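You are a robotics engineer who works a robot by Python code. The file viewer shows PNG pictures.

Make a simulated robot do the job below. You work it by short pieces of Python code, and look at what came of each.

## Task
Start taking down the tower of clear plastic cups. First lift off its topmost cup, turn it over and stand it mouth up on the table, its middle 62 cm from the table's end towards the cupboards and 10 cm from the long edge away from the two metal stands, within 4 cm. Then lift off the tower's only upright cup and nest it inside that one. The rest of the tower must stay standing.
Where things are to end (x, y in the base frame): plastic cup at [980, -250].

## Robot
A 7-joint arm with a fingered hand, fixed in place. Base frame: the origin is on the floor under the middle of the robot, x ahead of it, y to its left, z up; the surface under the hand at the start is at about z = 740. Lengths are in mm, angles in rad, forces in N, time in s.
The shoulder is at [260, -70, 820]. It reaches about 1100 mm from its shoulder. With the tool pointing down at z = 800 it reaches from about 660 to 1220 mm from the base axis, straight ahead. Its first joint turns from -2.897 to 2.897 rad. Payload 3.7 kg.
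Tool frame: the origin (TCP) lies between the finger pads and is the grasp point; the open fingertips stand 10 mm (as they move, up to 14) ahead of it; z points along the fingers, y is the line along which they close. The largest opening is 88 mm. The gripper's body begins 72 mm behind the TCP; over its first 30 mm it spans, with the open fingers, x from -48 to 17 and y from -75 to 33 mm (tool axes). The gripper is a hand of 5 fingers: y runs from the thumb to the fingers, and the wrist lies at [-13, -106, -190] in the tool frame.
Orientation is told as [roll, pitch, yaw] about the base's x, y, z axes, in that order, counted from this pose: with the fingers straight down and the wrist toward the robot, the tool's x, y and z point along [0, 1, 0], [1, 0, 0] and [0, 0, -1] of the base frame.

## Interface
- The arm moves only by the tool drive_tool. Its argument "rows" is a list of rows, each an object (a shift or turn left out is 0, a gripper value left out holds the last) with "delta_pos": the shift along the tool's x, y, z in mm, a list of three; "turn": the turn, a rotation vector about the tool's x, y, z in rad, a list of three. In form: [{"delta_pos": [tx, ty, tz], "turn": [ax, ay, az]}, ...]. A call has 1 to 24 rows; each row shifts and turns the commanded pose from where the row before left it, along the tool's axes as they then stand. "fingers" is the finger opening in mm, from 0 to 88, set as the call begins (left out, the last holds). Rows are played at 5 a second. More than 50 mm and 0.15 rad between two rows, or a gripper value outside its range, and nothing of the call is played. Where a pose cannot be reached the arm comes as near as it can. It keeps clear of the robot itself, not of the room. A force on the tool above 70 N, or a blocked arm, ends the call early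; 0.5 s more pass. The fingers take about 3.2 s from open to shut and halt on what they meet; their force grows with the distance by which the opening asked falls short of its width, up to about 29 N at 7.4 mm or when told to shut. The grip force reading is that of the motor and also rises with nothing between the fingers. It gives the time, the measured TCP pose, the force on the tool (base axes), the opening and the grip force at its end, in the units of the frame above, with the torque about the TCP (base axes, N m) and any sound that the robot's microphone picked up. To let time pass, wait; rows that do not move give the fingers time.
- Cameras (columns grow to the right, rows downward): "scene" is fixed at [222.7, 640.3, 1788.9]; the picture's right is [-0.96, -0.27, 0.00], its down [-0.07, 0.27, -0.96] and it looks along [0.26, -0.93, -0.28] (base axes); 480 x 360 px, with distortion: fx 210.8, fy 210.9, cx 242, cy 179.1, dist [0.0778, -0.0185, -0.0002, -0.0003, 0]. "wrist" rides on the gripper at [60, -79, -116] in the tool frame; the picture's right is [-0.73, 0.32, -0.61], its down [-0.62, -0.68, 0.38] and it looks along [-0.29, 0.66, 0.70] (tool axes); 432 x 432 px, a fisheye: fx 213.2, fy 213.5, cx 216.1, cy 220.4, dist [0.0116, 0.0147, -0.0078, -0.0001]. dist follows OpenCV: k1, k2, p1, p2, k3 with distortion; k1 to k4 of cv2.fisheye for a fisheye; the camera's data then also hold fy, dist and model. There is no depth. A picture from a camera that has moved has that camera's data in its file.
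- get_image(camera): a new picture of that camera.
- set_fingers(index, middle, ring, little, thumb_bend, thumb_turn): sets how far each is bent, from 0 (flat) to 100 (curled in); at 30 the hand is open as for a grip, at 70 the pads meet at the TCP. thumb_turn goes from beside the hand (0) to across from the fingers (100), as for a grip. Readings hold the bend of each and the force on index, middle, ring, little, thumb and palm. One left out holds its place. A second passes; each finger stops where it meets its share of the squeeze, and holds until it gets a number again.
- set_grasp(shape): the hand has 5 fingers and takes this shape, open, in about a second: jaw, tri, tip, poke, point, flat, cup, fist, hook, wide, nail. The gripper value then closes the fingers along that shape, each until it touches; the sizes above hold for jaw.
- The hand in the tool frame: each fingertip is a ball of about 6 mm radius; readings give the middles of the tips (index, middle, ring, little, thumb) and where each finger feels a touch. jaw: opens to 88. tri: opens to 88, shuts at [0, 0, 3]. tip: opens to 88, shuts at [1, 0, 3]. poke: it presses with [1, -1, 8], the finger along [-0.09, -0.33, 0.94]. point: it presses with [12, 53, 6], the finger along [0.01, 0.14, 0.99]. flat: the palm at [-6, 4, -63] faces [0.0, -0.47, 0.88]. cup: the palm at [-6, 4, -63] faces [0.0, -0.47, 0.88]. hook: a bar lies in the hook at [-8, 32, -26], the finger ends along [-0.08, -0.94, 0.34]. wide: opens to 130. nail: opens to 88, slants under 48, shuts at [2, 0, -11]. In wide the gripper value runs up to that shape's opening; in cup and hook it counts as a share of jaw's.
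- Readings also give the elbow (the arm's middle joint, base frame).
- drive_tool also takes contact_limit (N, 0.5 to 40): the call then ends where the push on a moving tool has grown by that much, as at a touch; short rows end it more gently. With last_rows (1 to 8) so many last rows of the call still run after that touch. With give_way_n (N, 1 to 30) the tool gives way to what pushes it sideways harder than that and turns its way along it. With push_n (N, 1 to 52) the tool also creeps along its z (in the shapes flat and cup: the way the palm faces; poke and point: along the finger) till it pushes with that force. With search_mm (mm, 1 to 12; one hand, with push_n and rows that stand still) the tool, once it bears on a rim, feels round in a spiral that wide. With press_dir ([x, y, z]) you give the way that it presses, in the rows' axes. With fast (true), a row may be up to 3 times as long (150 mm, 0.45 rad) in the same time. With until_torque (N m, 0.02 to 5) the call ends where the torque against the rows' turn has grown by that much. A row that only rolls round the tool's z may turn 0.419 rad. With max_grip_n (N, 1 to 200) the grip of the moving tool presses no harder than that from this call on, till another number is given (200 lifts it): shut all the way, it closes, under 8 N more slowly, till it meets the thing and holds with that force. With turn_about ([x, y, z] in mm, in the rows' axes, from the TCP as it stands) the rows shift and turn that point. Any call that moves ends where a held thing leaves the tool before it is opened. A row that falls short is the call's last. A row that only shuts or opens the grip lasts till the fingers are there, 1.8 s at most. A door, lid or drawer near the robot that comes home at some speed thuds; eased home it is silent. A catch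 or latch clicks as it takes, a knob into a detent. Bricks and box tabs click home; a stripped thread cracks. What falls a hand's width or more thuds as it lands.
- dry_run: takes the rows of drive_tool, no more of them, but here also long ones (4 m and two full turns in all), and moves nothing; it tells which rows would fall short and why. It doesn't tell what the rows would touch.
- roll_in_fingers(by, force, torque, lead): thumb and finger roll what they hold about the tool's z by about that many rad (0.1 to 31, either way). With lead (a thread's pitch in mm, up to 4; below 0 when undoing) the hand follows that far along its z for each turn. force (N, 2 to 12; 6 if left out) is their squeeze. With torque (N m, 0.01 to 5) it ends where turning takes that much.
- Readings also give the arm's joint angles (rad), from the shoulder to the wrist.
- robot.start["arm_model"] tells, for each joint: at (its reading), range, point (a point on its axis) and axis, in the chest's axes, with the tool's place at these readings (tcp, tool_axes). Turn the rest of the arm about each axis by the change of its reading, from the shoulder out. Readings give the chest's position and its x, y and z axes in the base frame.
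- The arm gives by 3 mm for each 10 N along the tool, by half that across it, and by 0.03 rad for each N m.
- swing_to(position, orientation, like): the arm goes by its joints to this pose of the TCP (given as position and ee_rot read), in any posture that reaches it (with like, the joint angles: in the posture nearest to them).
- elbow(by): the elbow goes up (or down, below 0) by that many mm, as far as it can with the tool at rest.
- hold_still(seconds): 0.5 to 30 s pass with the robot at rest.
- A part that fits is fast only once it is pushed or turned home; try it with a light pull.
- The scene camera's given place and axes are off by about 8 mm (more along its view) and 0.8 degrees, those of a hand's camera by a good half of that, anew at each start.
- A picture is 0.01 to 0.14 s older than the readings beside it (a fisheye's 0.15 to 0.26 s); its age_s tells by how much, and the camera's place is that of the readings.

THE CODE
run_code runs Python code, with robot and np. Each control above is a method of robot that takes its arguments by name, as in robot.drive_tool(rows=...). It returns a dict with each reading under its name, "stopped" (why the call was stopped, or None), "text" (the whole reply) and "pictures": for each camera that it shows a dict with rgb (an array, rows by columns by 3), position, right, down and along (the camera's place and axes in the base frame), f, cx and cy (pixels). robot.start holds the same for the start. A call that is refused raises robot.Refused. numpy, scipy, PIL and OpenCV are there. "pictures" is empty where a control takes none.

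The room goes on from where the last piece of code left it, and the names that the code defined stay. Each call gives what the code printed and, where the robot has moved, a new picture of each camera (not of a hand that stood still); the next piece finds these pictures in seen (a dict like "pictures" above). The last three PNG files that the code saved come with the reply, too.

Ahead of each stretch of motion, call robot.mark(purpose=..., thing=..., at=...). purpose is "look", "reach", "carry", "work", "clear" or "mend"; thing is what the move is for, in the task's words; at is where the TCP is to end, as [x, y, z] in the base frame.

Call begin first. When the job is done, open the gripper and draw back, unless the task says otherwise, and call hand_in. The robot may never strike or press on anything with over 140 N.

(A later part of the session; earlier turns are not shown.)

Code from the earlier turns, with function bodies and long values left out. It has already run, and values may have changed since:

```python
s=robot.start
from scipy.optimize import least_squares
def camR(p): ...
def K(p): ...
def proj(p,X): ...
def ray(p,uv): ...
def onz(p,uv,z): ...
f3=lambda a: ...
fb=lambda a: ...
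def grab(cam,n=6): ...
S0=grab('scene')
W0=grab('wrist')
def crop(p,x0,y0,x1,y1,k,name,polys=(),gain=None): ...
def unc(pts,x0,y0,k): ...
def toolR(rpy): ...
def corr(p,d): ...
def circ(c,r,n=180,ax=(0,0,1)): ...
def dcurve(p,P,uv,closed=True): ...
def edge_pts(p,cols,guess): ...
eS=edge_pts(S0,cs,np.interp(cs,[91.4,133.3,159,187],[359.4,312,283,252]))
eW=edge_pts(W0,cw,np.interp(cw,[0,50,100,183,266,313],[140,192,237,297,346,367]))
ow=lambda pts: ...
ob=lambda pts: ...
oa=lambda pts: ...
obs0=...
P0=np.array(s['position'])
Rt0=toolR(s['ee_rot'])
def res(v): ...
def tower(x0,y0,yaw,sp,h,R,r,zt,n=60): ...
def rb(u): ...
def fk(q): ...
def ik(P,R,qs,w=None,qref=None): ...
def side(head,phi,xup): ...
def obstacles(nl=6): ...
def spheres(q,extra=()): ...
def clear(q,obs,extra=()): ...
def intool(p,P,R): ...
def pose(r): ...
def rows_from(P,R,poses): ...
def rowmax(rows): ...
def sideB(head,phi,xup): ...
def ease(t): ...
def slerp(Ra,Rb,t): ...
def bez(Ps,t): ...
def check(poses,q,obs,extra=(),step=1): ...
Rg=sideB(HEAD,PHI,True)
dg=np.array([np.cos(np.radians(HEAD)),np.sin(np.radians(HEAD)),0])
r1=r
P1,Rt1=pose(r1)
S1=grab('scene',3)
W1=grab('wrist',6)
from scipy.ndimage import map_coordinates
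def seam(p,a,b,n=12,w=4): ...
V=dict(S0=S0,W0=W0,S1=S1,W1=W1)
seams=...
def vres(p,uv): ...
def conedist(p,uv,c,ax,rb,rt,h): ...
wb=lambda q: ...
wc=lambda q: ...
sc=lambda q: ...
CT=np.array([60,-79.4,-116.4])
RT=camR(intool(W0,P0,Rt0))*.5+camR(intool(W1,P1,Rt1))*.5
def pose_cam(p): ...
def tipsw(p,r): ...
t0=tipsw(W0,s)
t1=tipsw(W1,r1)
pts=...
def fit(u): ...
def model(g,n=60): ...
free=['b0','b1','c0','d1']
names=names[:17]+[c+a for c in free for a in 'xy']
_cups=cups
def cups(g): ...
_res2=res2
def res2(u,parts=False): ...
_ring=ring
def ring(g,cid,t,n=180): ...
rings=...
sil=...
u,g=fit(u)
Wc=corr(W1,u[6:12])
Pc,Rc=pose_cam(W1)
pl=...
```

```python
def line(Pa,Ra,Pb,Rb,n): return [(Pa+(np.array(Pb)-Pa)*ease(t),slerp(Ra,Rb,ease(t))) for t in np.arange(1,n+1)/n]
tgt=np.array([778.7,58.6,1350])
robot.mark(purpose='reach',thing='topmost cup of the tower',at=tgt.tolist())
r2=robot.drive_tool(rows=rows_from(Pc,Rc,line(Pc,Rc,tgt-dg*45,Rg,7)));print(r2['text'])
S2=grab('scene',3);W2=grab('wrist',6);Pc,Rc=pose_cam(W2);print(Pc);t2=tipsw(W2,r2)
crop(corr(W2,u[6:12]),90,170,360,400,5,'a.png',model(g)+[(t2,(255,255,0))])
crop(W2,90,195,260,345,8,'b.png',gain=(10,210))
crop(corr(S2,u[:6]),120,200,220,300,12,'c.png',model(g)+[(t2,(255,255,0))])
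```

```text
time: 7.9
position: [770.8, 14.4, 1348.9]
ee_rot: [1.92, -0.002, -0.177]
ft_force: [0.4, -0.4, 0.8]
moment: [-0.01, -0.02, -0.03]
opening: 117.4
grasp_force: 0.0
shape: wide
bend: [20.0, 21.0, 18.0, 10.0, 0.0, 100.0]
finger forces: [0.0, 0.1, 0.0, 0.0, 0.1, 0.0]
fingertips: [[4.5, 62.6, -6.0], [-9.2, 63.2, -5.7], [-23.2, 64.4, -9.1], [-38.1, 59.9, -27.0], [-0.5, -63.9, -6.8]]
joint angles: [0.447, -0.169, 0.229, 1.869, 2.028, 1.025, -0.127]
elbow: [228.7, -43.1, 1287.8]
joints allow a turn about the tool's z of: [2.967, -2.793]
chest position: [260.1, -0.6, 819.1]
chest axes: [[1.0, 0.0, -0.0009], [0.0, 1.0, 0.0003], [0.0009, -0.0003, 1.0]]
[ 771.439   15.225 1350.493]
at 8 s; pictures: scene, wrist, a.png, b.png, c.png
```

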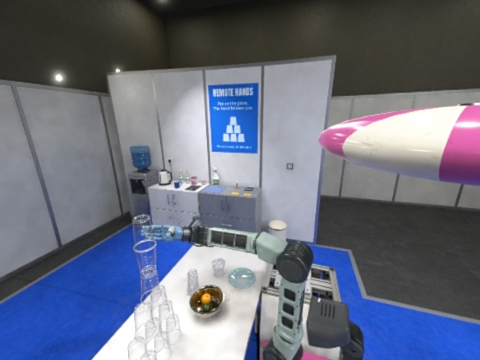

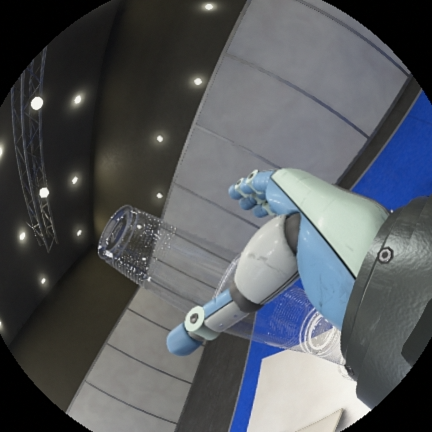

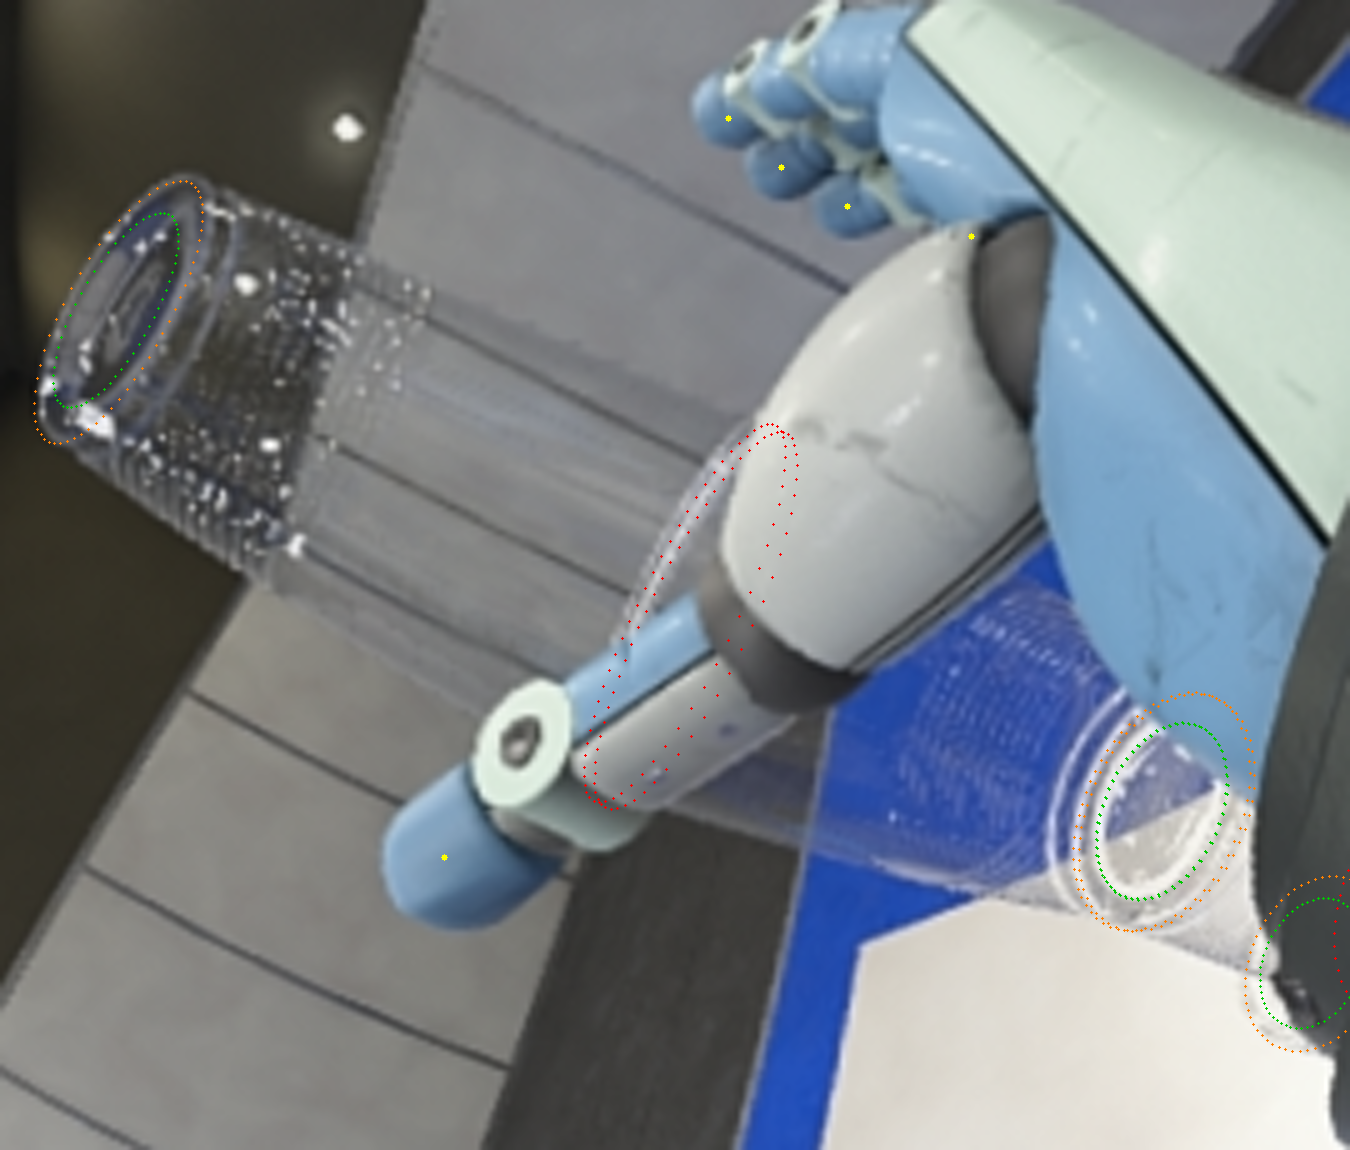

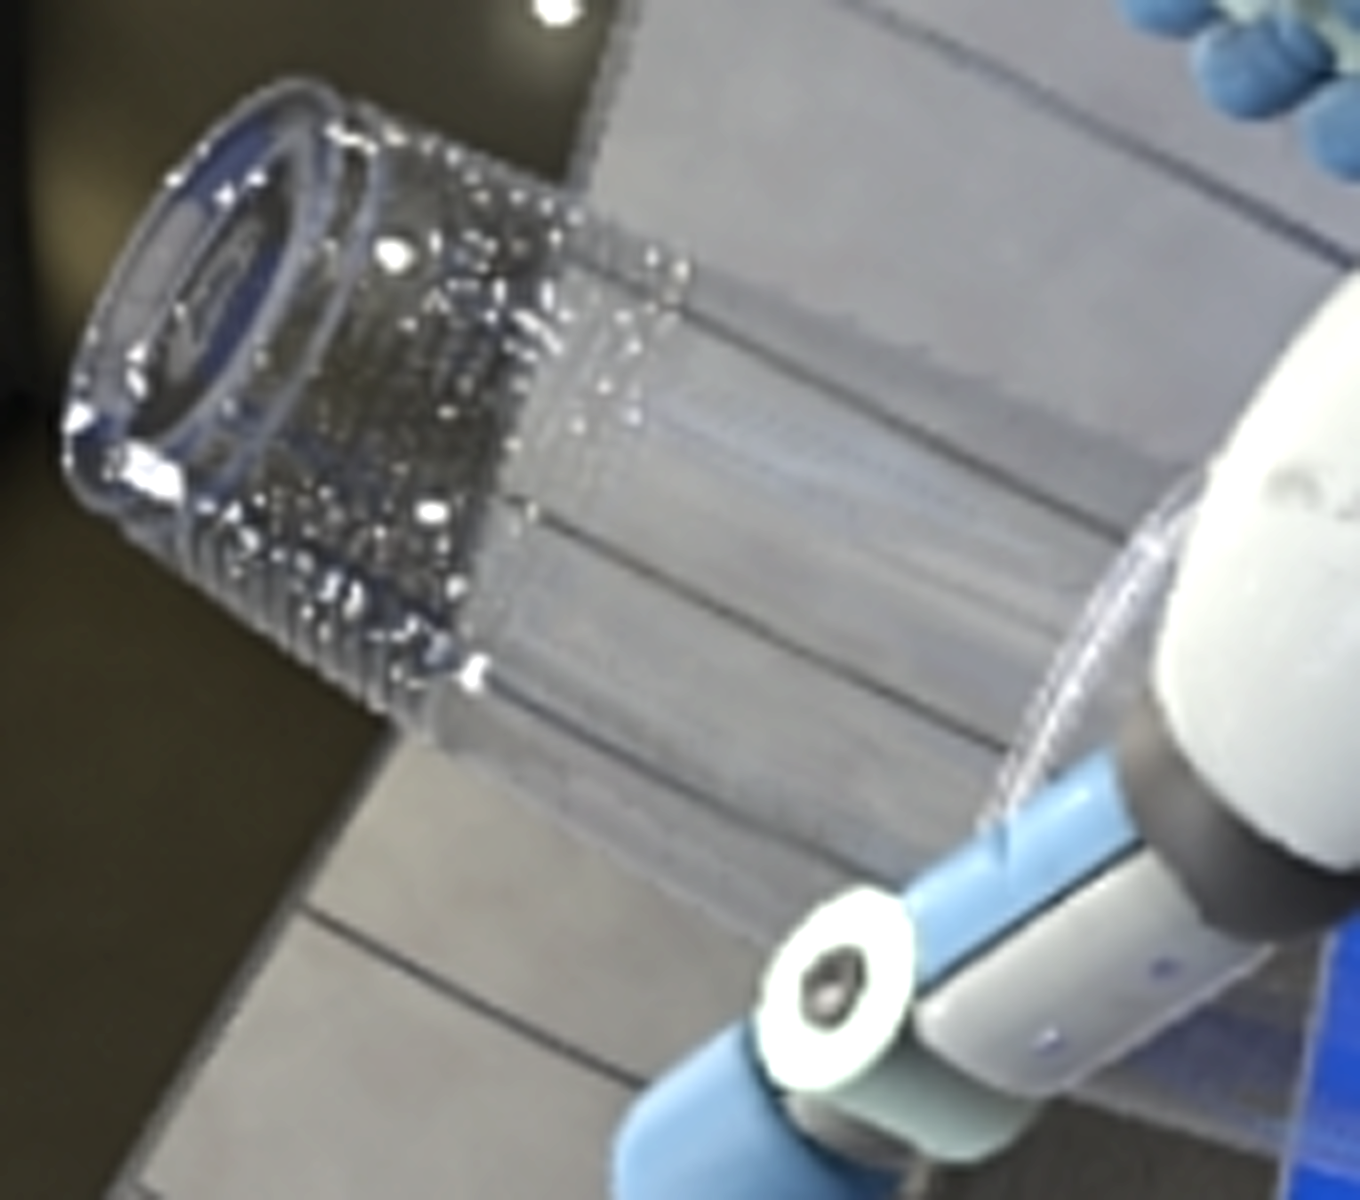

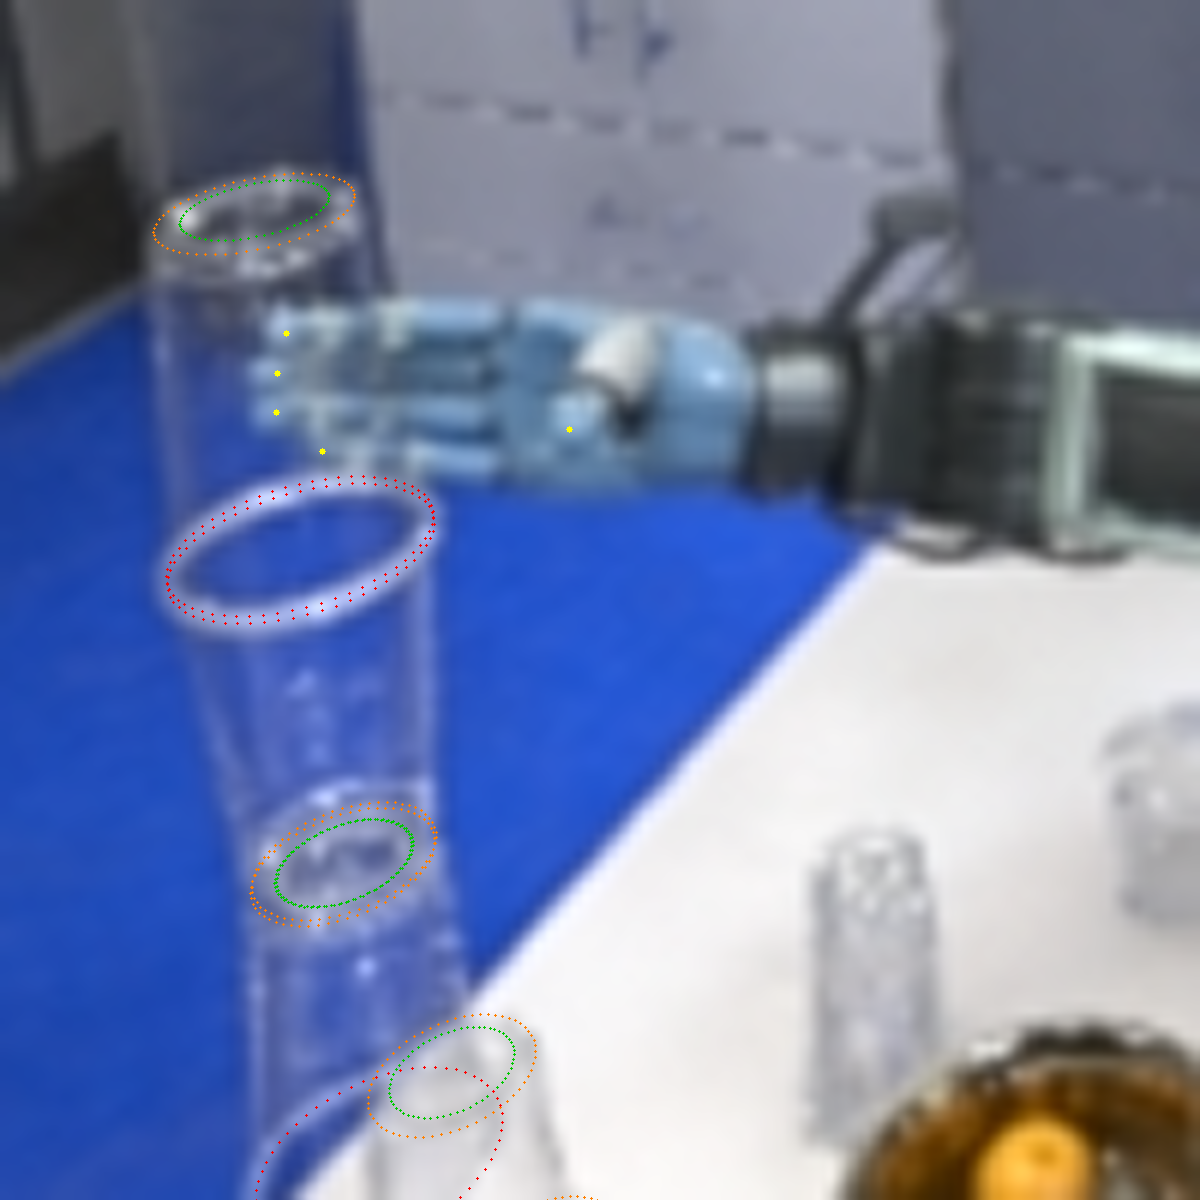

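```python
V.update(S2=S2,W2=W2)
w2b=lambda q:unc(q,90,195,8);w2a=lambda q:unc(q,90,170,5)
sil+=[('W2','top',w2b([(365,103),(470,150),(560,190),(720,262),(850,317),(1000,385),(1150,455),(130,540),(250,622),(380,712),(520,800),(650,880),(760,945)])),('W2','up',w2a([(680,812),(790,845),(900,874),(1040,905),(1030,570)]))]
rings+=[('W2','top','edge',w2b([(300,74),(240,105),(165,178),(100,295),(65,400),(68,480)])),('W2','top','joint',w2b([(1185,505),(1120,585),(1060,690),(1005,800)])),('W2','up','foot',w2a([(1150,742),(1115,790),(1102,850),(1135,893),(1185,865),(1218,805)]))]
u,g=fit(u)
for x in res2(u,True)[5+len(seams):5+len(seams)+len(rings)+len(sil)]:print(np.round(x,1))
print(cups(g))
ax=cups(g)['top'][0].copy();ax[2]=1351
Pg=ax-Rg@np.array([-1,0,5.5]);print(Pg)
assert np.linalg.norm(ax[:2]-[778.7,58.6])<4
r3=robot.drive_tool(rows=rows_from(Pc,Rc,line(Pc,Rc,Pg,Rg,6)),fingers=108);print(r3['text'])
S3=grab('scene',3);W3=grab('wrist',6);Pc,Rc=pose_cam(W3);print(Pc);t3=tipsw(W3,r3)
crop(corr(W3,u[6:12]),80,140,350,380,5,'a.png',model(g)+[(t3,(255,255,0))])
crop(corr(S3,u[:6]),120,200,220,300,12,'c.png',model(g)+[(t3,(255,255,0))])
```

```text
cost 159.70523184298253 383
[-3.65   8.249  4.98  -0.001 -0.01   0.007  1.511  4.505  1.214  0.001  0.009 -0.005]
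[3.764 2.8   5.367 0.003 0.004 0.002 0.617 0.643 1.304 0.002 0.002 0.001]
{'x': (779.62, 1.12), 'y': (58.53, 1.11), 'yaw': (0.06, 0.03), 'sp': (74.72, 2.51), 'h': (115.61, 0.35), 'R': (37.34, 0.32), 'rb': (27.62, 0.25), 'rt': (35.09, 0.3), 'rf': (19.13, 0.41), 'xe': (1083.84, 1.42), 'ye': (-869.63, 4.66), 'zt': (741.07, 1.84), 'ye2': (967.6, 6.3), 'tx': (0.39, 0.49), 'ty': (-0.48, 0.66), 'ux': (-0.3, 0.44), 'uy': (-0.84, 0.63), 'b0x': (0.31, 3.19), 'b0y': (-0.4, 3.36), 'b1x': (1.4, 1.56), 'b1y': (11.68, 1.73), 'c0x': (-0.67, 2.22), 'c0y': (0.53, 2.37), 'd1x': (0.97, 1.77), 'd1y': (10.46, 2.59)}
[ 0.1  0.3 -0.  -0.2  0.1  0.1  0.1 -0.3 -0.3]
[ 0.   0.  -0.   0.1 -0.  -0.1 -0.1 -0.4]
[-0.3  0.3  0.2 -0.2 -0.2  0.1]
[-0.3  0.  -0.   0.   0.6 -0.7]
[ 0.2  0.1  0.2  0.1 -0.7 -1.1 -1. ]
[-0.  -0.   0.1 -0.1 -0.1  0.2  0.4  0.7  0.9  0.7]
[-1.  -0.7 -0.5  0.3  0.6  0.6  0.1  0.2  0.2 -0.2 -0.4]
[ 1.6 -1.2 -1.   0.1  1.4 -0.6 -0.7  1.3]
[-0.3]
[0.9 0.6 0.4 0.6 0.7]
[-0.8  0.1  0.7  0.3 -0.3]
[-0.4  0.   0.2  0.3 -0.2  1.3]
[-1.6  0.4 -0.2  0.6  0.4 -0.1]
[0.4 0.9 0.6 1. ]
[-2.1 -1.5  0.1  1.4 -1.2 -1.6]
[ 0.1 -0.1 -0.9 -0.8 -1.7  0.2  0.7 -0.4 -1.5]
[ 1.1 -0.4 -1.5  1.2  0.7  0.2  0.2  0.6]
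[-0.2 -0.2  0.1  0.3 -1.1 -0.2  0.1]
[-0.  -0.1 -0.5  0.6  1.   1. ]
[ 0.6  0.2  0.2 -0.6]
[-0.3 -0.   0.2  0.3  0.8  0.3 -0.7 -0.1 -0.6 -0.1 -0.3  0.1  0.5]
[ 0.2 -0.2 -0.7 -1.5  2.8]
{'b0': (array([787.088, -53.708, 856.689]), array([ 0.,  0., -1.])), 'b1': (array([783.401,  32.93 , 856.689]), array([ 0.,  0., -1.])), 'c0': (array([783.719, -15.497, 972.303]), array([ 0.,  0., -1.])), 'd1': (array([ 778.209,  106.275, 1087.918]), array([ 0.,  0., -1.])), 'd0': (array([ 782.006,   21.253, 1087.918]), array([ 0.,  0., -1.])), 'm': (array([ 779.62 ,   58.535, 1203.532]), array([ 0.,  0., -1.])), 'up': (array([ 779.324,   57.698, 1203.532]), array([-0., -0.,  1.])), 'top': (array([ 780.013,   58.055, 1434.761]), array([ 0.,  0., -1.]))}
[ 779.057   52.628 1350.059]
time: 9.4
position: [779.2, 52.1, 1350.7]
ee_rot: [1.92, 0.0, -0.175]
ft_force: [-0.4, 0.0, -0.3]
moment: [-0.03, -0.02, -0.01]
opening: 109.0
grasp_force: 0.1
shape: wide
bend: [23.0, 23.0, 22.0, 16.0, 0.0, 100.0]
finger forces: [0.1, 0.0, 0.0, 0.0, 0.0, 0.1]
fingertips: [[5.5, 60.3, -4.0], [-9.2, 59.8, -2.3], [-22.5, 60.2, -6.2], [-36.9, 57.0, -22.6], [0.1, -60.7, -3.1]]
joint angles: [0.408, -0.162, 0.281, 1.859, 2.07, 0.942, -0.171]
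elbow: [233.7, -47.8, 1285.5]
joints allow a turn about the tool's z of: [2.967, -2.793]
chest position: [260.1, -0.5, 819.1]
chest axes: [[1.0, 0.0, -0.0009], [0.0, 1.0, 0.0003], [0.0009, -0.0003, 1.0]]
[ 779.963   52.873 1350.365]
at 9 s; pictures: scene, wrist, a.png, c.png
```

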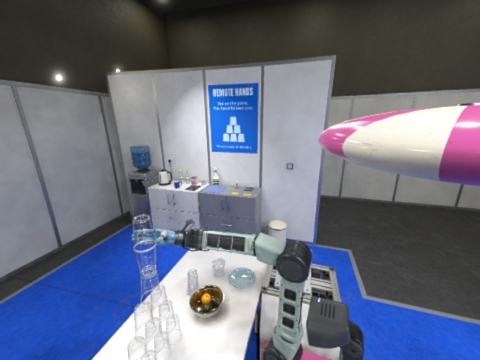

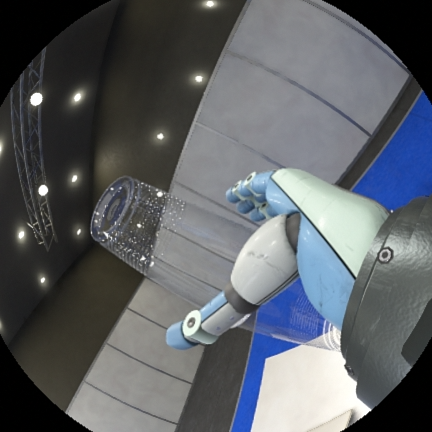

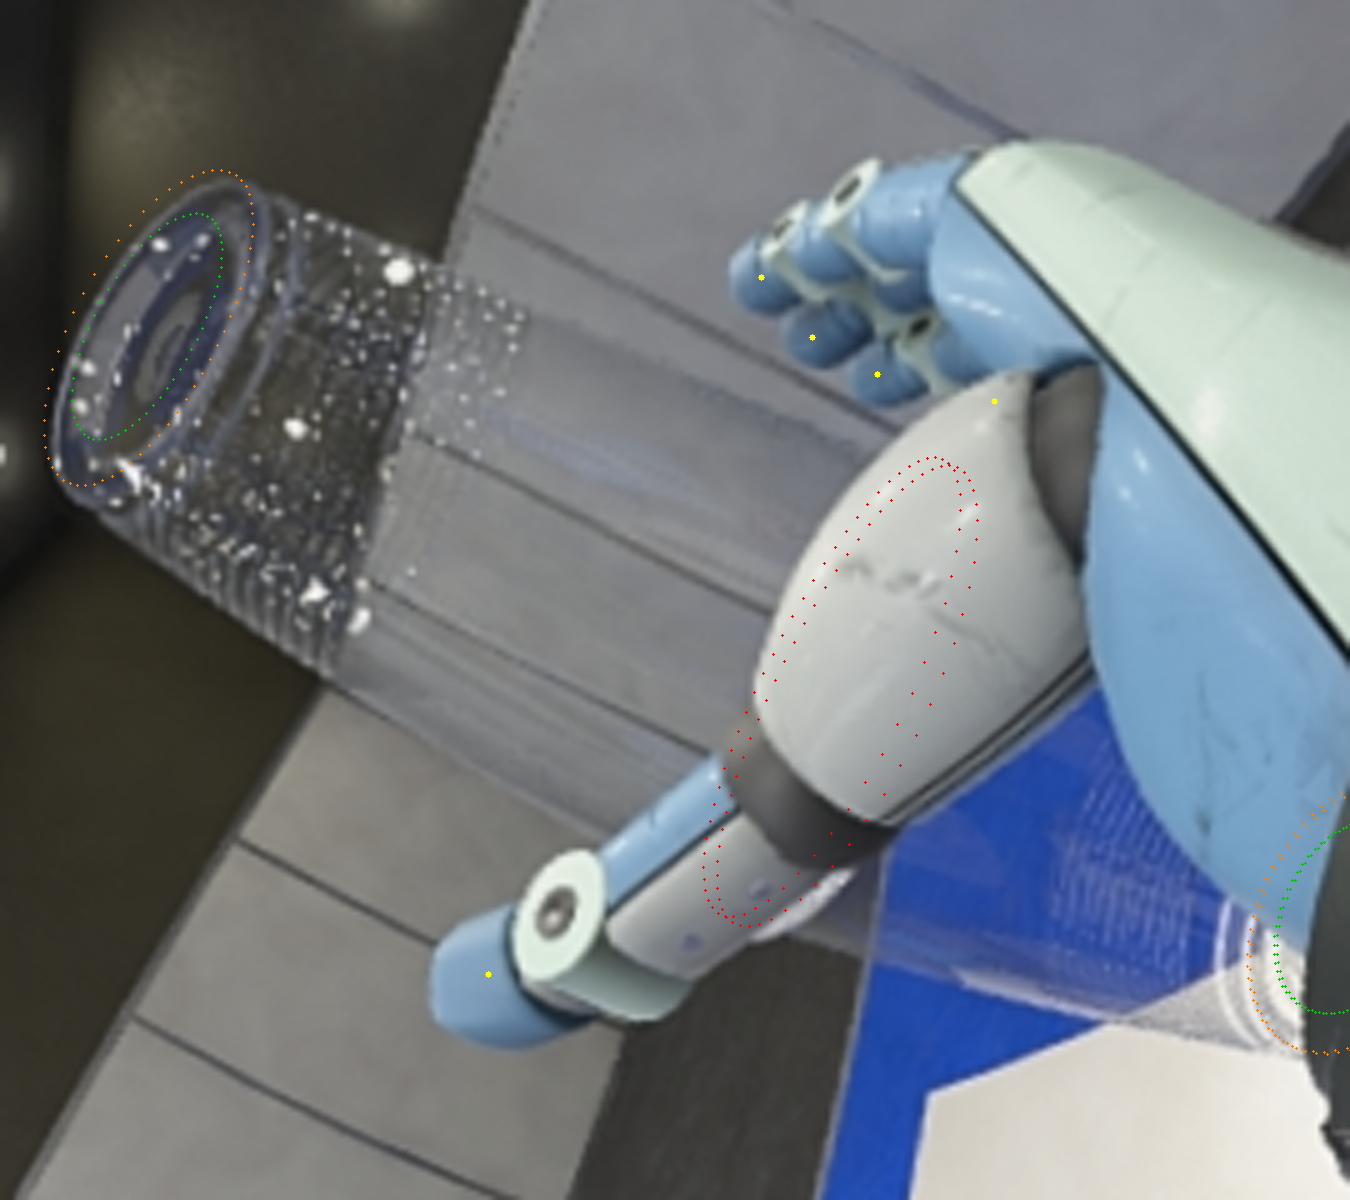

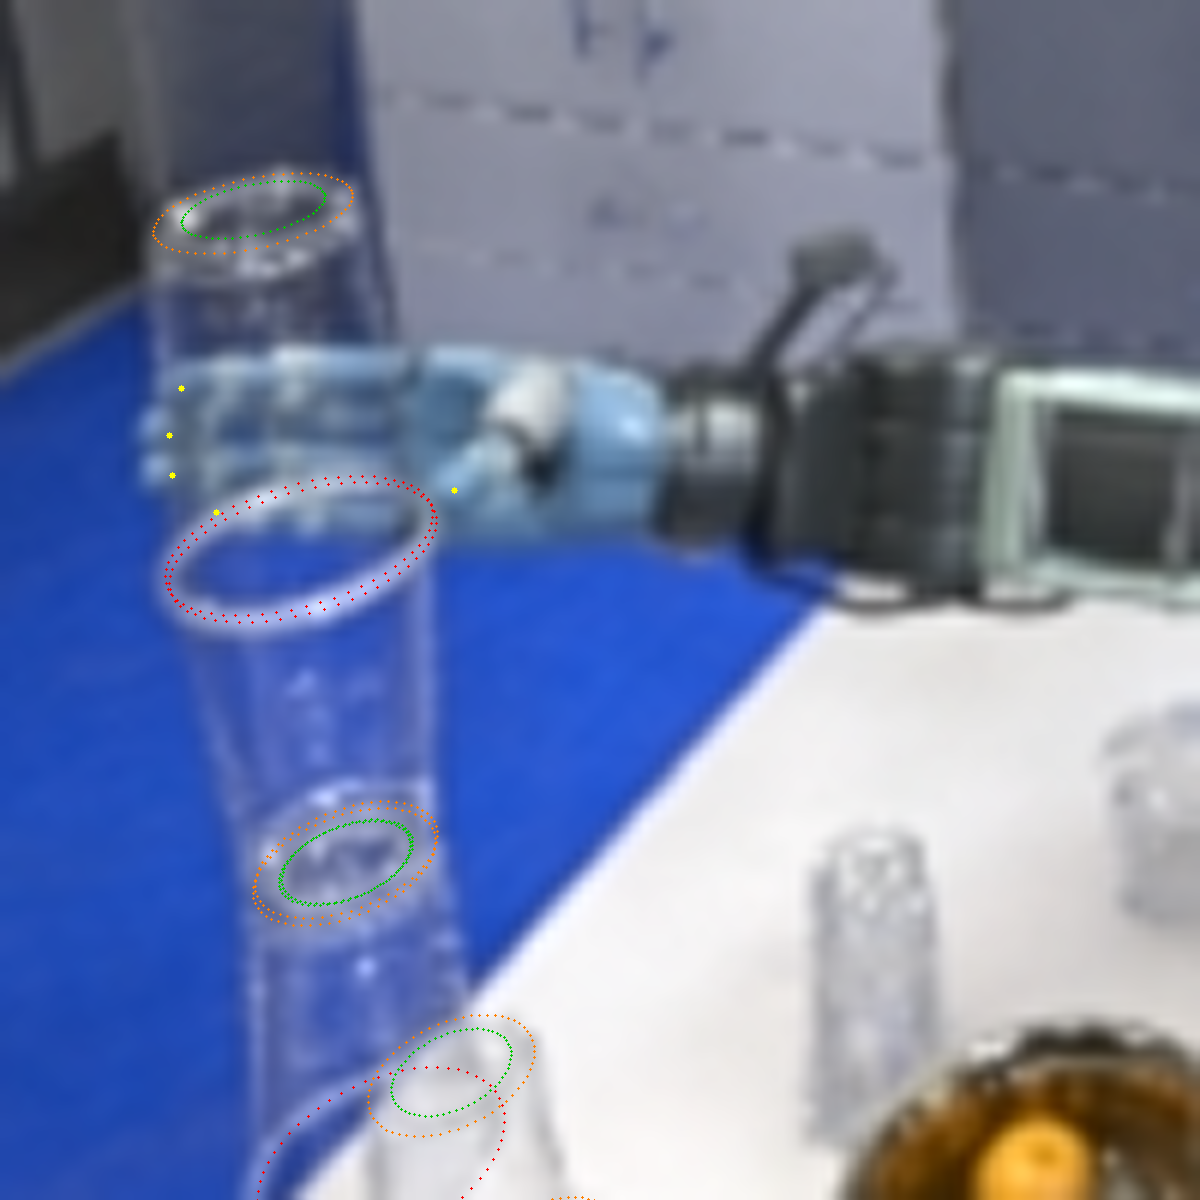

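```python
V.update(S3=S3,W3=W3)
w3a=lambda q:unc(q,80,140,5)
sil+=[('W3','top',w3a([(280,197),(360,232),(440,268),(560,318),(700,378),(850,440),(105,520),(200,592),(320,675),(450,750),(590,830)])),('W3','up',w3a([(820,950),(960,983),(1120,1022),(1220,1043)]))]
rings+=[('W3','top','edge',w3a([(235,178),(180,205),(120,272),(75,350),(54,430),(65,490)])),('W3','top','joint',w3a([(765,930),(800,915),(840,880)]))]
tt={k:np.array(r['fingertips']) for k,r in dict(W0=s,W1=r1,W2=r2,W3=r3).items()}
pts+=[('W3',t3[4],w3a([497,978]),2.5),('W3',t3[0],w3a([765,278]),1.5),('W3',t3[1],w3a([815,333]),1.5),('W3',t3[2],w3a([883,376]),1.5)]
RD=dict(W0=s,W1=r1,W2=r2,W3=r3)
V0=dict(V);pts0=list(pts)
def res3(w):
    global pts
    off={k:w[37+3*i:40+3*i] for i,k in enumerate(RD)}
    for k in RD: V[k]=dict(V0[k],position=V0[k]['position']+off[k])
    pts=[(c,X+off['W'+c[1]],uv,sg) for c,X,uv,sg in pts0]
    return np.concatenate([res2(w[:37])]+[np.r_[off[k],pose_cam(V[k])[0]-RD[k]['position']]/.9 for k in RD])
so=least_squares(res3,np.r_[u,np.zeros(12)],x_scale=np.r_[[5]*3,[.01]*3,[5]*3,[.01]*3,3,3,.02,np.ones(22+12)],loss='soft_l1',f_scale=1.5)
w=so.x;res3(w);u=w[:37];g=dict(zip(names,u[12:]));print(2*so.cost,u[:12],w[37:],{k:round(float(x),1) for k,x in g.items()},sep='\n')
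Pc,Rc=pose_cam(V['W3']);c,a=cups(g)['top'];ct=Rc.T@(c-Pc);at=Rc.T@a
print(Pc,'cup bottom in tool',ct,at,'axis at x=-1',ct+at*(-1-ct[0])/at[0])
for k in RD:print(fk(RD[k]['joint angles'])[0]-pose_cam(V[k])[0])
crop(corr(V['W3'],u[6:12]),80,140,350,380,5,'a.png',model(g)+[(tipsw(V['W3'],r3),(255,255,0))])
```

```text
182.52070919729044
[-4.145  7.514  4.726 -0.002 -0.01   0.006  1.75   3.02   1.799 -0.007  0.005 -0.007]
[-0.3    0.319 -0.207  0.814 -0.007 -0.726 -0.64   0.033 -1.304 -0.089 -0.494  1.477]
{'x': 779.6, 'y': 58.8, 'yaw': 0.0, 'sp': 74.3, 'h': 115.6, 'R': 37.4, 'rb': 27.4, 'rt': 35.2, 'rf': 19.1, 'xe': 1081.3, 'ye': -870.3, 'zt': 740.0, 'ye2': 967.1, 'tx': -0.1, 'ty': -0.6, 'ux': -0.6, 'uy': -0.8, 'b0x': 0.5, 'b0y': -0.6, 'b1x': -0.2, 'b1y': 12.1, 'c0x': -0.7, 'c0y': 0.8, 'd1x': -0.1, 'd1y': 10.8}
[ 779.874   52.379 1351.842] cup bottom in tool [75.169 -1.525 33.135] [-0.941  0.001 -0.339] axis at x=-1 [-1.    -1.434  5.661]
[-1.975 -0.507  0.492]
[-1.914  0.402  0.816]
[-2.354  1.088  0.734]
[-2.107  0.483 -1.573]
at 9 s; pictures: a.png
```

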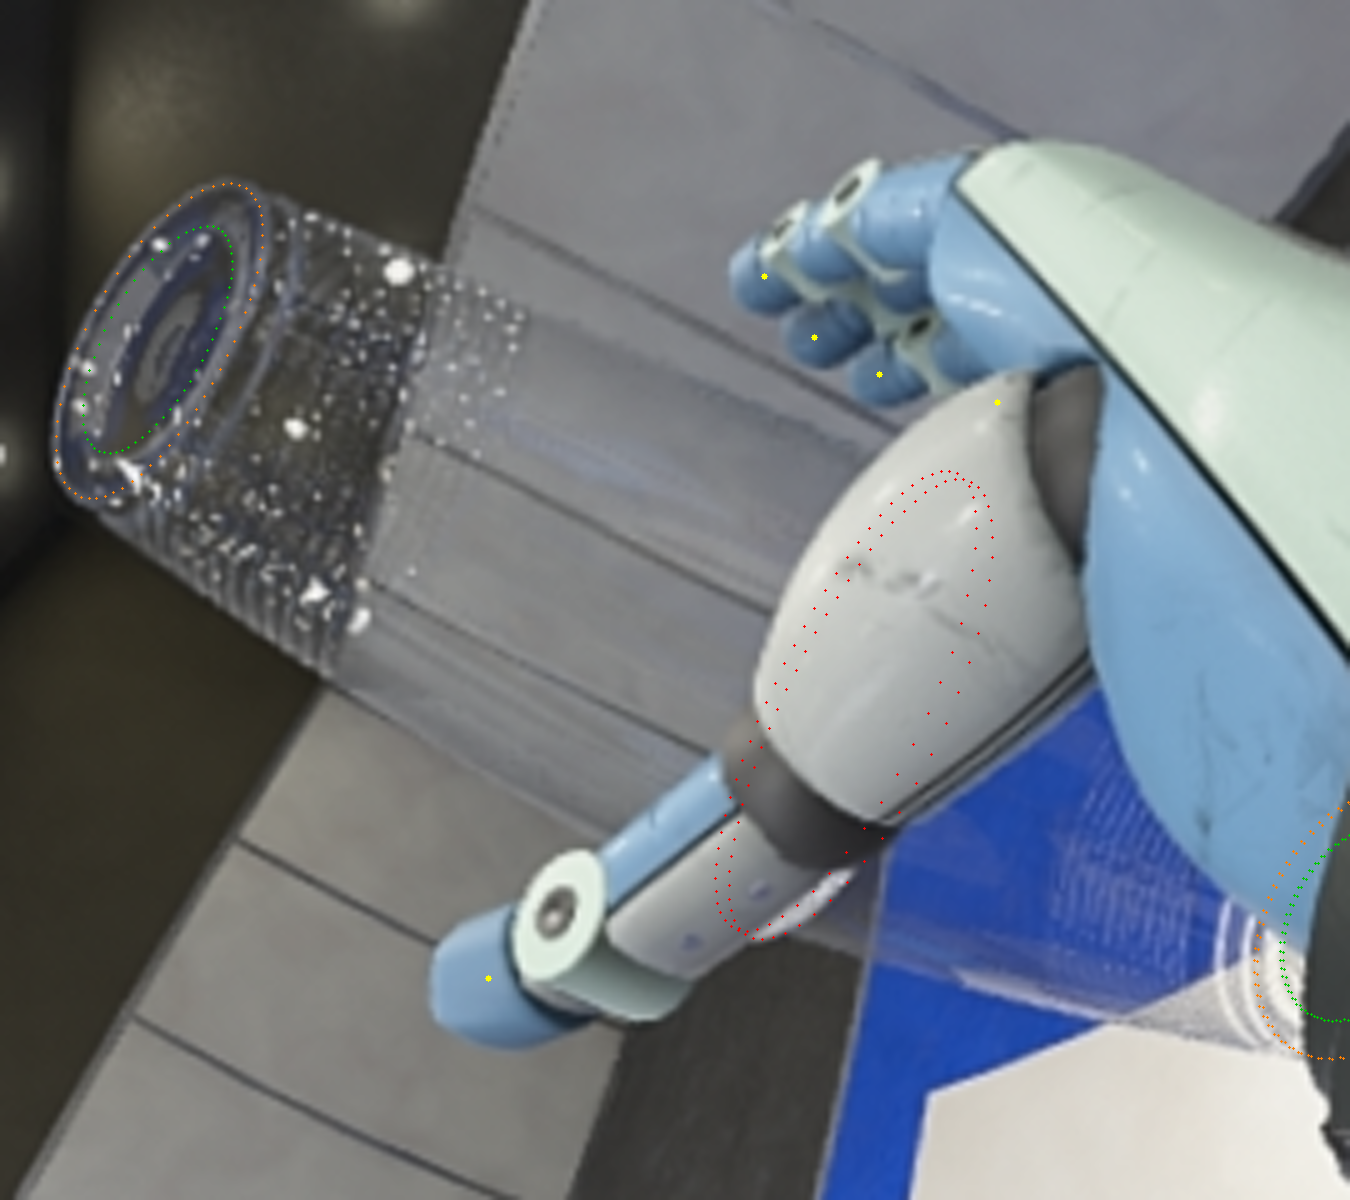

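```python
def gaps(r,ct,at):
    X=np.array(r['fingertips'])-ct;al=X@at;rad=np.linalg.norm(X-al[:,None]*at,axis=1)
    return al,rad-(g['rb']+(g['rt']-g['rb'])*al/g['h'])-6
r4=robot.set_fingers(index=35,middle=35,thumb_bend=33,thumb_turn=97);print(r4['text'],gaps(r4,ct,at))
```

```text
time: 10.7
position: [779.0, 51.9, 1350.8]
ee_rot: [1.92, 0.0, -0.175]
ft_force: [-0.1, -0.3, -0.4]
mean force: [-0.06, -0.05, 0.02]
moment: [0.01, -0.01, 0.01]
opening: 90.2
grasp_force: 0.1
shape: fingers
bend: [25.0, 27.0, 22.0, 16.0, 33.0, 95.0]
finger forces: [0.0, 0.0, 0.0, 0.0, 0.0, 0.0]
fingertips: [[5.4, 56.5, -0.7], [-9.5, 55.7, 0.3], [-22.5, 60.2, -6.2], [-36.9, 57.0, -22.6], [4.1, -49.3, 1.9]]
joint angles: [0.41, -0.162, 0.281, 1.859, 2.07, 0.942, -0.171]
elbow: [233.7, -47.8, 1285.5]
chest position: [260.1, -0.5, 819.1]
chest axes: [[1.0, 0.0, -0.0009], [0.0, 1.0, 0.0003], [0.0009, -0.0003, 1.0]] (array([ 77.176,  90.852, 105.291, 124.398,  77.397]), array([19.911, 17.653, 21.254, 18.387,  9.538]))
at 11 s; pictures: scene, wrist
```

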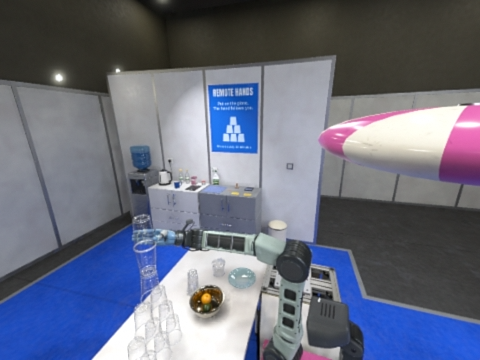

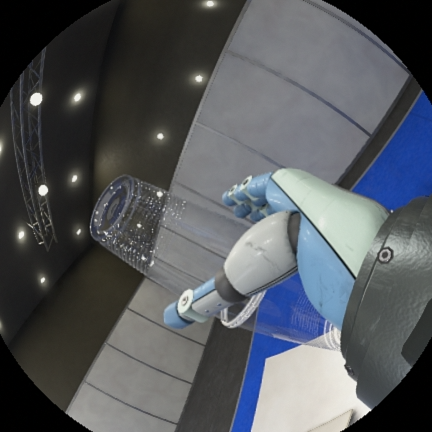

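```python
r=robot.get_image(camera='wrist');print(r['text'])
if 'fingertips' not in r:
    r=robot.hold_still(seconds=0.5);print(r['text'])
print(gaps(r,ct,at))
```

```text
taken
time: 11.2
position: [779.0, 51.9, 1350.8]
ee_rot: [1.92, 0.0, -0.175]
ft_force: [0.0, -0.5, -0.5]
mean force: [-0.18, -0.16, 0.03]
moment: [-0.01, -0.03, 0.0]
opening: 81.6
grasp_force: 0.1
shape: fingers
bend: [30.0, 29.0, 22.0, 16.0, 33.0, 95.0]
finger forces: [0.1, 0.0, 0.1, 0.1, 0.0, 0.0]
fingertips: [[5.0, 48.8, 2.3], [-9.4, 51.9, 1.0], [-22.5, 60.2, -6.2], [-36.9, 57.0, -22.6], [3.8, -48.0, 2.6]]
joint angles: [0.41, -0.162, 0.281, 1.859, 2.07, 0.942, -0.171]
elbow: [233.7, -47.8, 1285.5]
chest position: [260.1, -0.5, 819.1]
chest axes: [[1.0, 0.0, -0.0009], [0.0, 1.0, 0.0003], [0.0009, -0.0003, 1.0]]
(array([ 76.525,  90.516, 105.291, 124.398,  77.443]), array([11.953, 13.857, 21.254, 18.387,  8.164]))
at 11 s; pictures: scene, wrist
```

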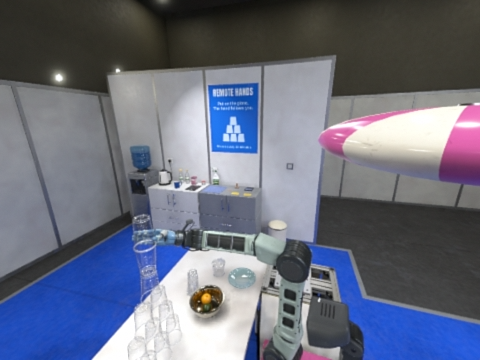

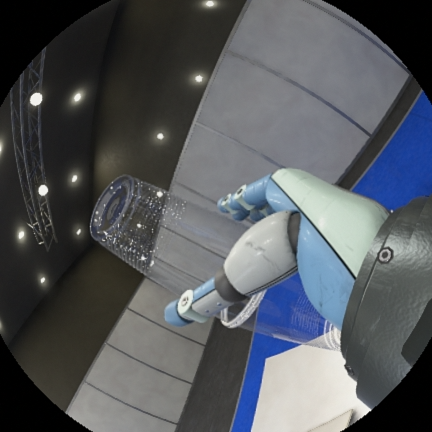

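```python
r=robot.set_fingers(index=38,middle=38,thumb_bend=36,thumb_turn=100);print(r['text'],gaps(r,ct,at))
```

```text
time: 12.5
position: [779.0, 51.9, 1350.8]
ee_rot: [1.92, 0.0, -0.175]
ft_force: [-0.4, -0.6, 0.3]
mean force: [-0.19, -0.11, 0.19]
moment: [0.01, -0.01, 0.03]
opening: 86.1
grasp_force: 0.2
shape: fingers
bend: [29.0, 38.0, 22.0, 16.0, 32.0, 98.0]
finger forces: [0.0, 0.0, 0.0, 0.1, 0.1, 0.0]
fingertips: [[4.9, 50.6, 2.6], [-9.3, 41.6, 2.9], [-22.5, 60.2, -6.2], [-36.9, 57.0, -22.6], [-0.7, -49.8, 1.2]]
joint angles: [0.41, -0.162, 0.281, 1.859, 2.07, 0.942, -0.171]
elbow: [233.7, -47.8, 1285.5]
chest position: [260.1, -0.5, 819.1]
chest axes: [[1.0, 0.0, -0.0009], [0.0, 1.0, 0.0003], [0.0009, -0.0003, 1.0]] (array([ 76.52 ,  89.765, 105.291, 124.398,  82.149]), array([13.713,  3.587, 21.254, 18.387,  9.628]))
at 12 s; pictures: scene, wrist
```

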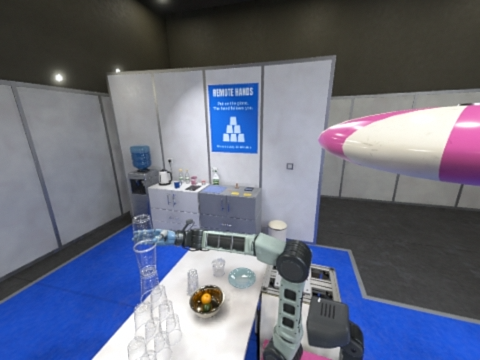

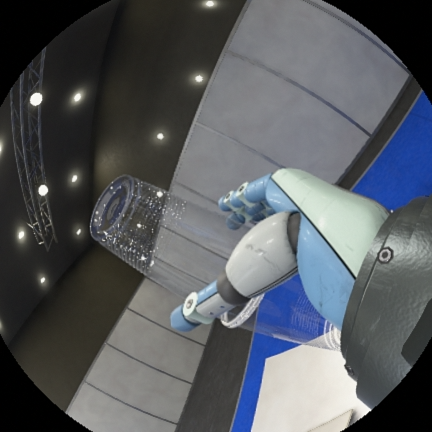

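```python
def brief(r): print({k:r[k] for k in ('time','stopped','position','ft_force','opening','grasp_force','bend','finger forces','fingertips')},[ (k,r[k]) for k in r if 'touch' in k or 'sound' in k or 'mean' in k])
for i in range(2):
    r=robot.hold_still(seconds=0.5);brief(r);print(gaps(r,ct,at))
```

```text
{'time': 13.0, 'stopped': None, 'position': [779.0, 51.9, 1350.8], 'ft_force': [0.1, 0.0, -0.8], 'opening': 85.8, 'grasp_force': 0.1, 'bend': [29.0, 38.0, 22.0, 16.0, 31.0, 98.0], 'finger forces': [0.0, 0.0, 0.1, 0.0, 0.0, 0.0], 'fingertips': [[4.9, 50.6, 2.6], [-9.1, 40.9, 3.6], [-22.5, 60.2, -6.2], [-36.9, 57.0, -22.6], [-0.7, -49.8, 1.2]]} [('mean force', [-0.18, -0.07, 0.26])]
(array([ 76.52 ,  89.339, 105.291, 124.398,  82.149]), array([13.713,  2.923, 21.254, 18.387,  9.628]))
{'time': 13.5, 'stopped': None, 'position': [779.1, 51.9, 1350.8], 'ft_force': [0.4, 0.4, 1.7], 'opening': 85.7, 'grasp_force': 0.1, 'bend': [29.0, 38.0, 22.0, 16.0, 34.0, 98.0], 'finger forces': [0.0, 0.1, 0.0, 0.0, 0.0, 0.0], 'fingertips': [[4.9, 50.6, 2.6], [-9.1, 40.9, 3.6], [-22.5, 60.2, -6.2], [-36.9, 57.0, -22.6], [-1.2, -49.2, 0.9]]} [('mean force', [-0.12, 0.33, -0.17])]
(array([ 76.52 ,  89.339, 105.291, 124.398,  82.722]), array([13.713,  2.923, 21.254, 18.387,  9.003]))
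at 13 s; pictures: scene, wrist
```

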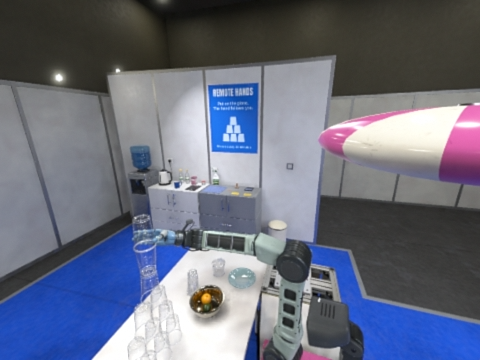

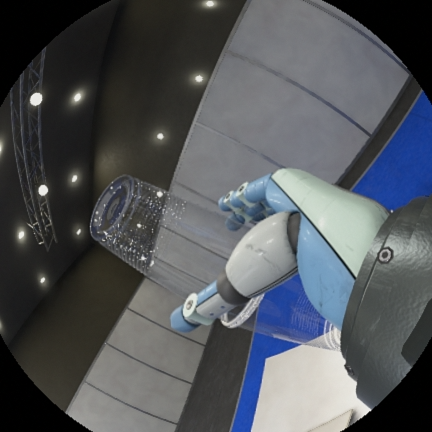

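```python
r=robot.drive_tool(rows=[{}],max_grip_n=8);brief(r)
r=robot.set_fingers(index=38,middle=38,thumb_bend=37);brief(r);print(gaps(r,ct,at))
```

```text
{'time': 13.9, 'stopped': None, 'position': [779.0, 51.9, 1350.8], 'ft_force': [0.6, -1.0, -0.3], 'opening': 80.8, 'grasp_force': 0.0, 'bend': [30.0, 38.0, 22.0, 16.0, 33.0, 98.0], 'finger forces': [0.1, 0.1, 0.0, 0.1, 0.0, 0.0], 'fingertips': [[5.2, 48.7, 2.9], [-9.1, 40.9, 3.6], [-22.5, 60.2, -6.2], [-36.9, 57.0, -22.6], [-0.9, -47.3, 2.0]]} [('mean force', [0.04, 0.03, 0.33])]
{'time': 15.0, 'stopped': None, 'position': [779.0, 51.9, 1350.8], 'ft_force': [-0.1, 0.3, 0.6], 'opening': 75.8, 'grasp_force': 0.0, 'bend': [31.0, 38.0, 22.0, 16.0, 37.0, 98.0], 'finger forces': [0.0, 0.1, 0.1, 0.1, 0.0, 0.0], 'fingertips': [[4.9, 47.8, 2.7], [-9.1, 40.9, 3.6], [-22.5, 60.2, -6.2], [-36.9, 57.0, -22.6], [0.4, -42.5, 2.9]]} [('mean force', [-0.01, -0.05, 0.32])]
(array([ 76.483,  89.339, 105.291, 124.398,  80.546]), array([10.92 ,  2.923, 21.254, 18.387,  2.357]))
at 15 s; pictures: scene, wrist
```

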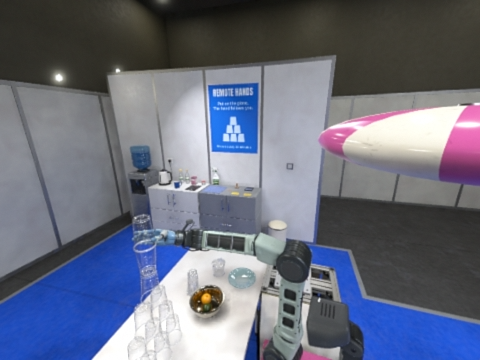

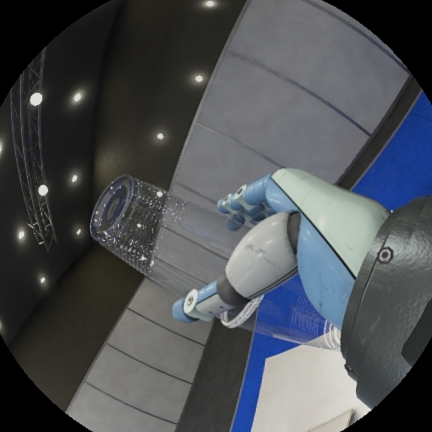

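```python
r=robot.set_fingers(index=39);print(r['text']);print(gaps(r,ct,at))
```

```text
time: 16.0
position: [779.0, 51.9, 1350.8]
ee_rot: [1.92, 0.0, -0.175]
ft_force: [-0.1, 0.6, -0.3]
mean force: [-0.03, 0.03, 0.01]
moment: [-0.01, 0.0, -0.02]
opening: 76.3
grasp_force: 0.0
shape: fingers
bend: [31.0, 38.0, 22.0, 16.0, 37.0, 98.0]
finger forces: [0.0, 0.1, 0.0, 0.0, 0.1, 0.1]
fingertips: [[4.9, 47.8, 2.7], [-9.1, 40.9, 3.6], [-22.5, 60.2, -6.2], [-36.9, 57.0, -22.6], [0.4, -42.5, 2.9]]
joint angles: [0.41, -0.162, 0.281, 1.859, 2.07, 0.942, -0.171]
elbow: [233.7, -47.8, 1285.5]
chest position: [260.1, -0.5, 819.1]
chest axes: [[1.0, 0.0, -0.0009], [0.0, 1.0, 0.0003], [0.0009, -0.0003, 1.0]]
(array([ 76.483,  89.339, 105.291, 124.398,  80.546]), array([10.92 ,  2.923, 21.254, 18.387,  2.357]))
at 16 s; pictures: scene, wrist
```

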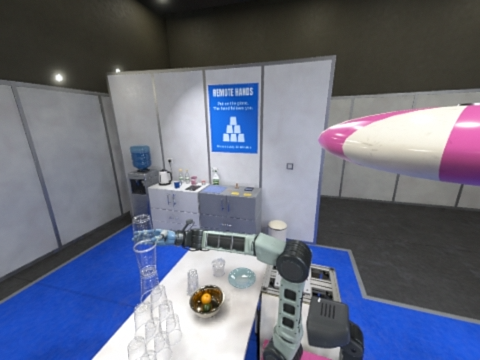

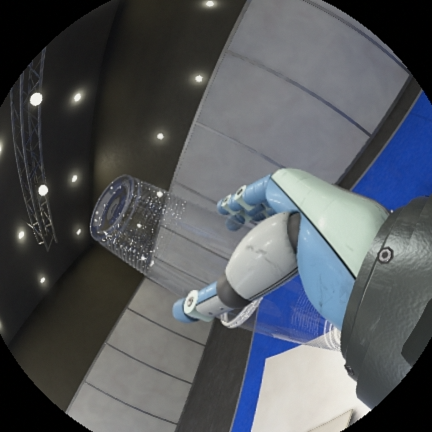

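```python
r=robot.set_fingers(index=45);brief(r);print(gaps(r,ct,at))
```

```text
{'time': 16.9, 'stopped': None, 'position': [779.1, 51.9, 1350.8], 'ft_force': [-0.4, -0.2, 0.0], 'opening': 74.5, 'grasp_force': 0.0, 'bend': [32.0, 38.0, 22.0, 16.0, 37.0, 98.0], 'finger forces': [0.1, 0.1, 0.1, 0.0, 0.0, 0.0], 'fingertips': [[4.5, 45.0, 2.9], [-9.1, 40.9, 3.6], [-22.5, 60.2, -6.2], [-36.9, 57.0, -22.6], [0.4, -42.5, 2.9]]} [('mean force', [0.01, -0.06, 0.04])]
(array([ 76.788,  89.339, 105.291, 124.398,  80.546]), array([ 8.081,  2.923, 21.254, 18.387,  2.357]))
at 17 s; pictures: scene, wrist
```

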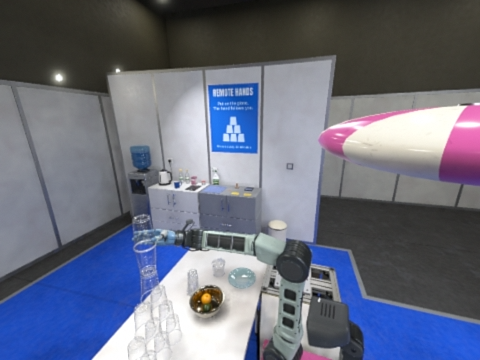

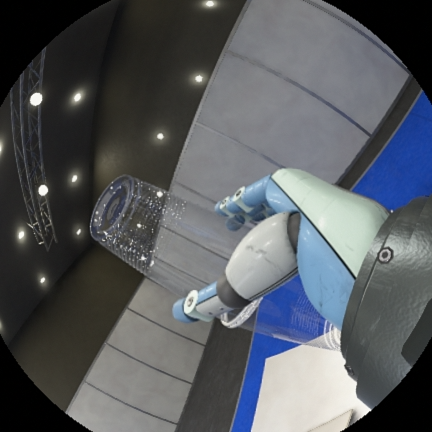

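```python
W4=grab('wrist',6);S4=grab('scene',3)
def aspose(p,ref): return dict(p,**{k:ref[k] for k in('position','right','down','along')})
crop(corr(aspose(W4,V['W3']),u[6:12]),80,140,350,380,5,'a.png',model(g)+[(tipsw(V['W3'],r),(255,255,0))])
crop(W4,200,155,310,245,12,'b.png')
crop(corr(S4,u[:6]),120,200,200,290,14,'c.png',model(g)+[(tipsw(V['W3'],r),(255,255,0))])
```

```text
at 17 s; pictures: a.png, b.png, c.png
```

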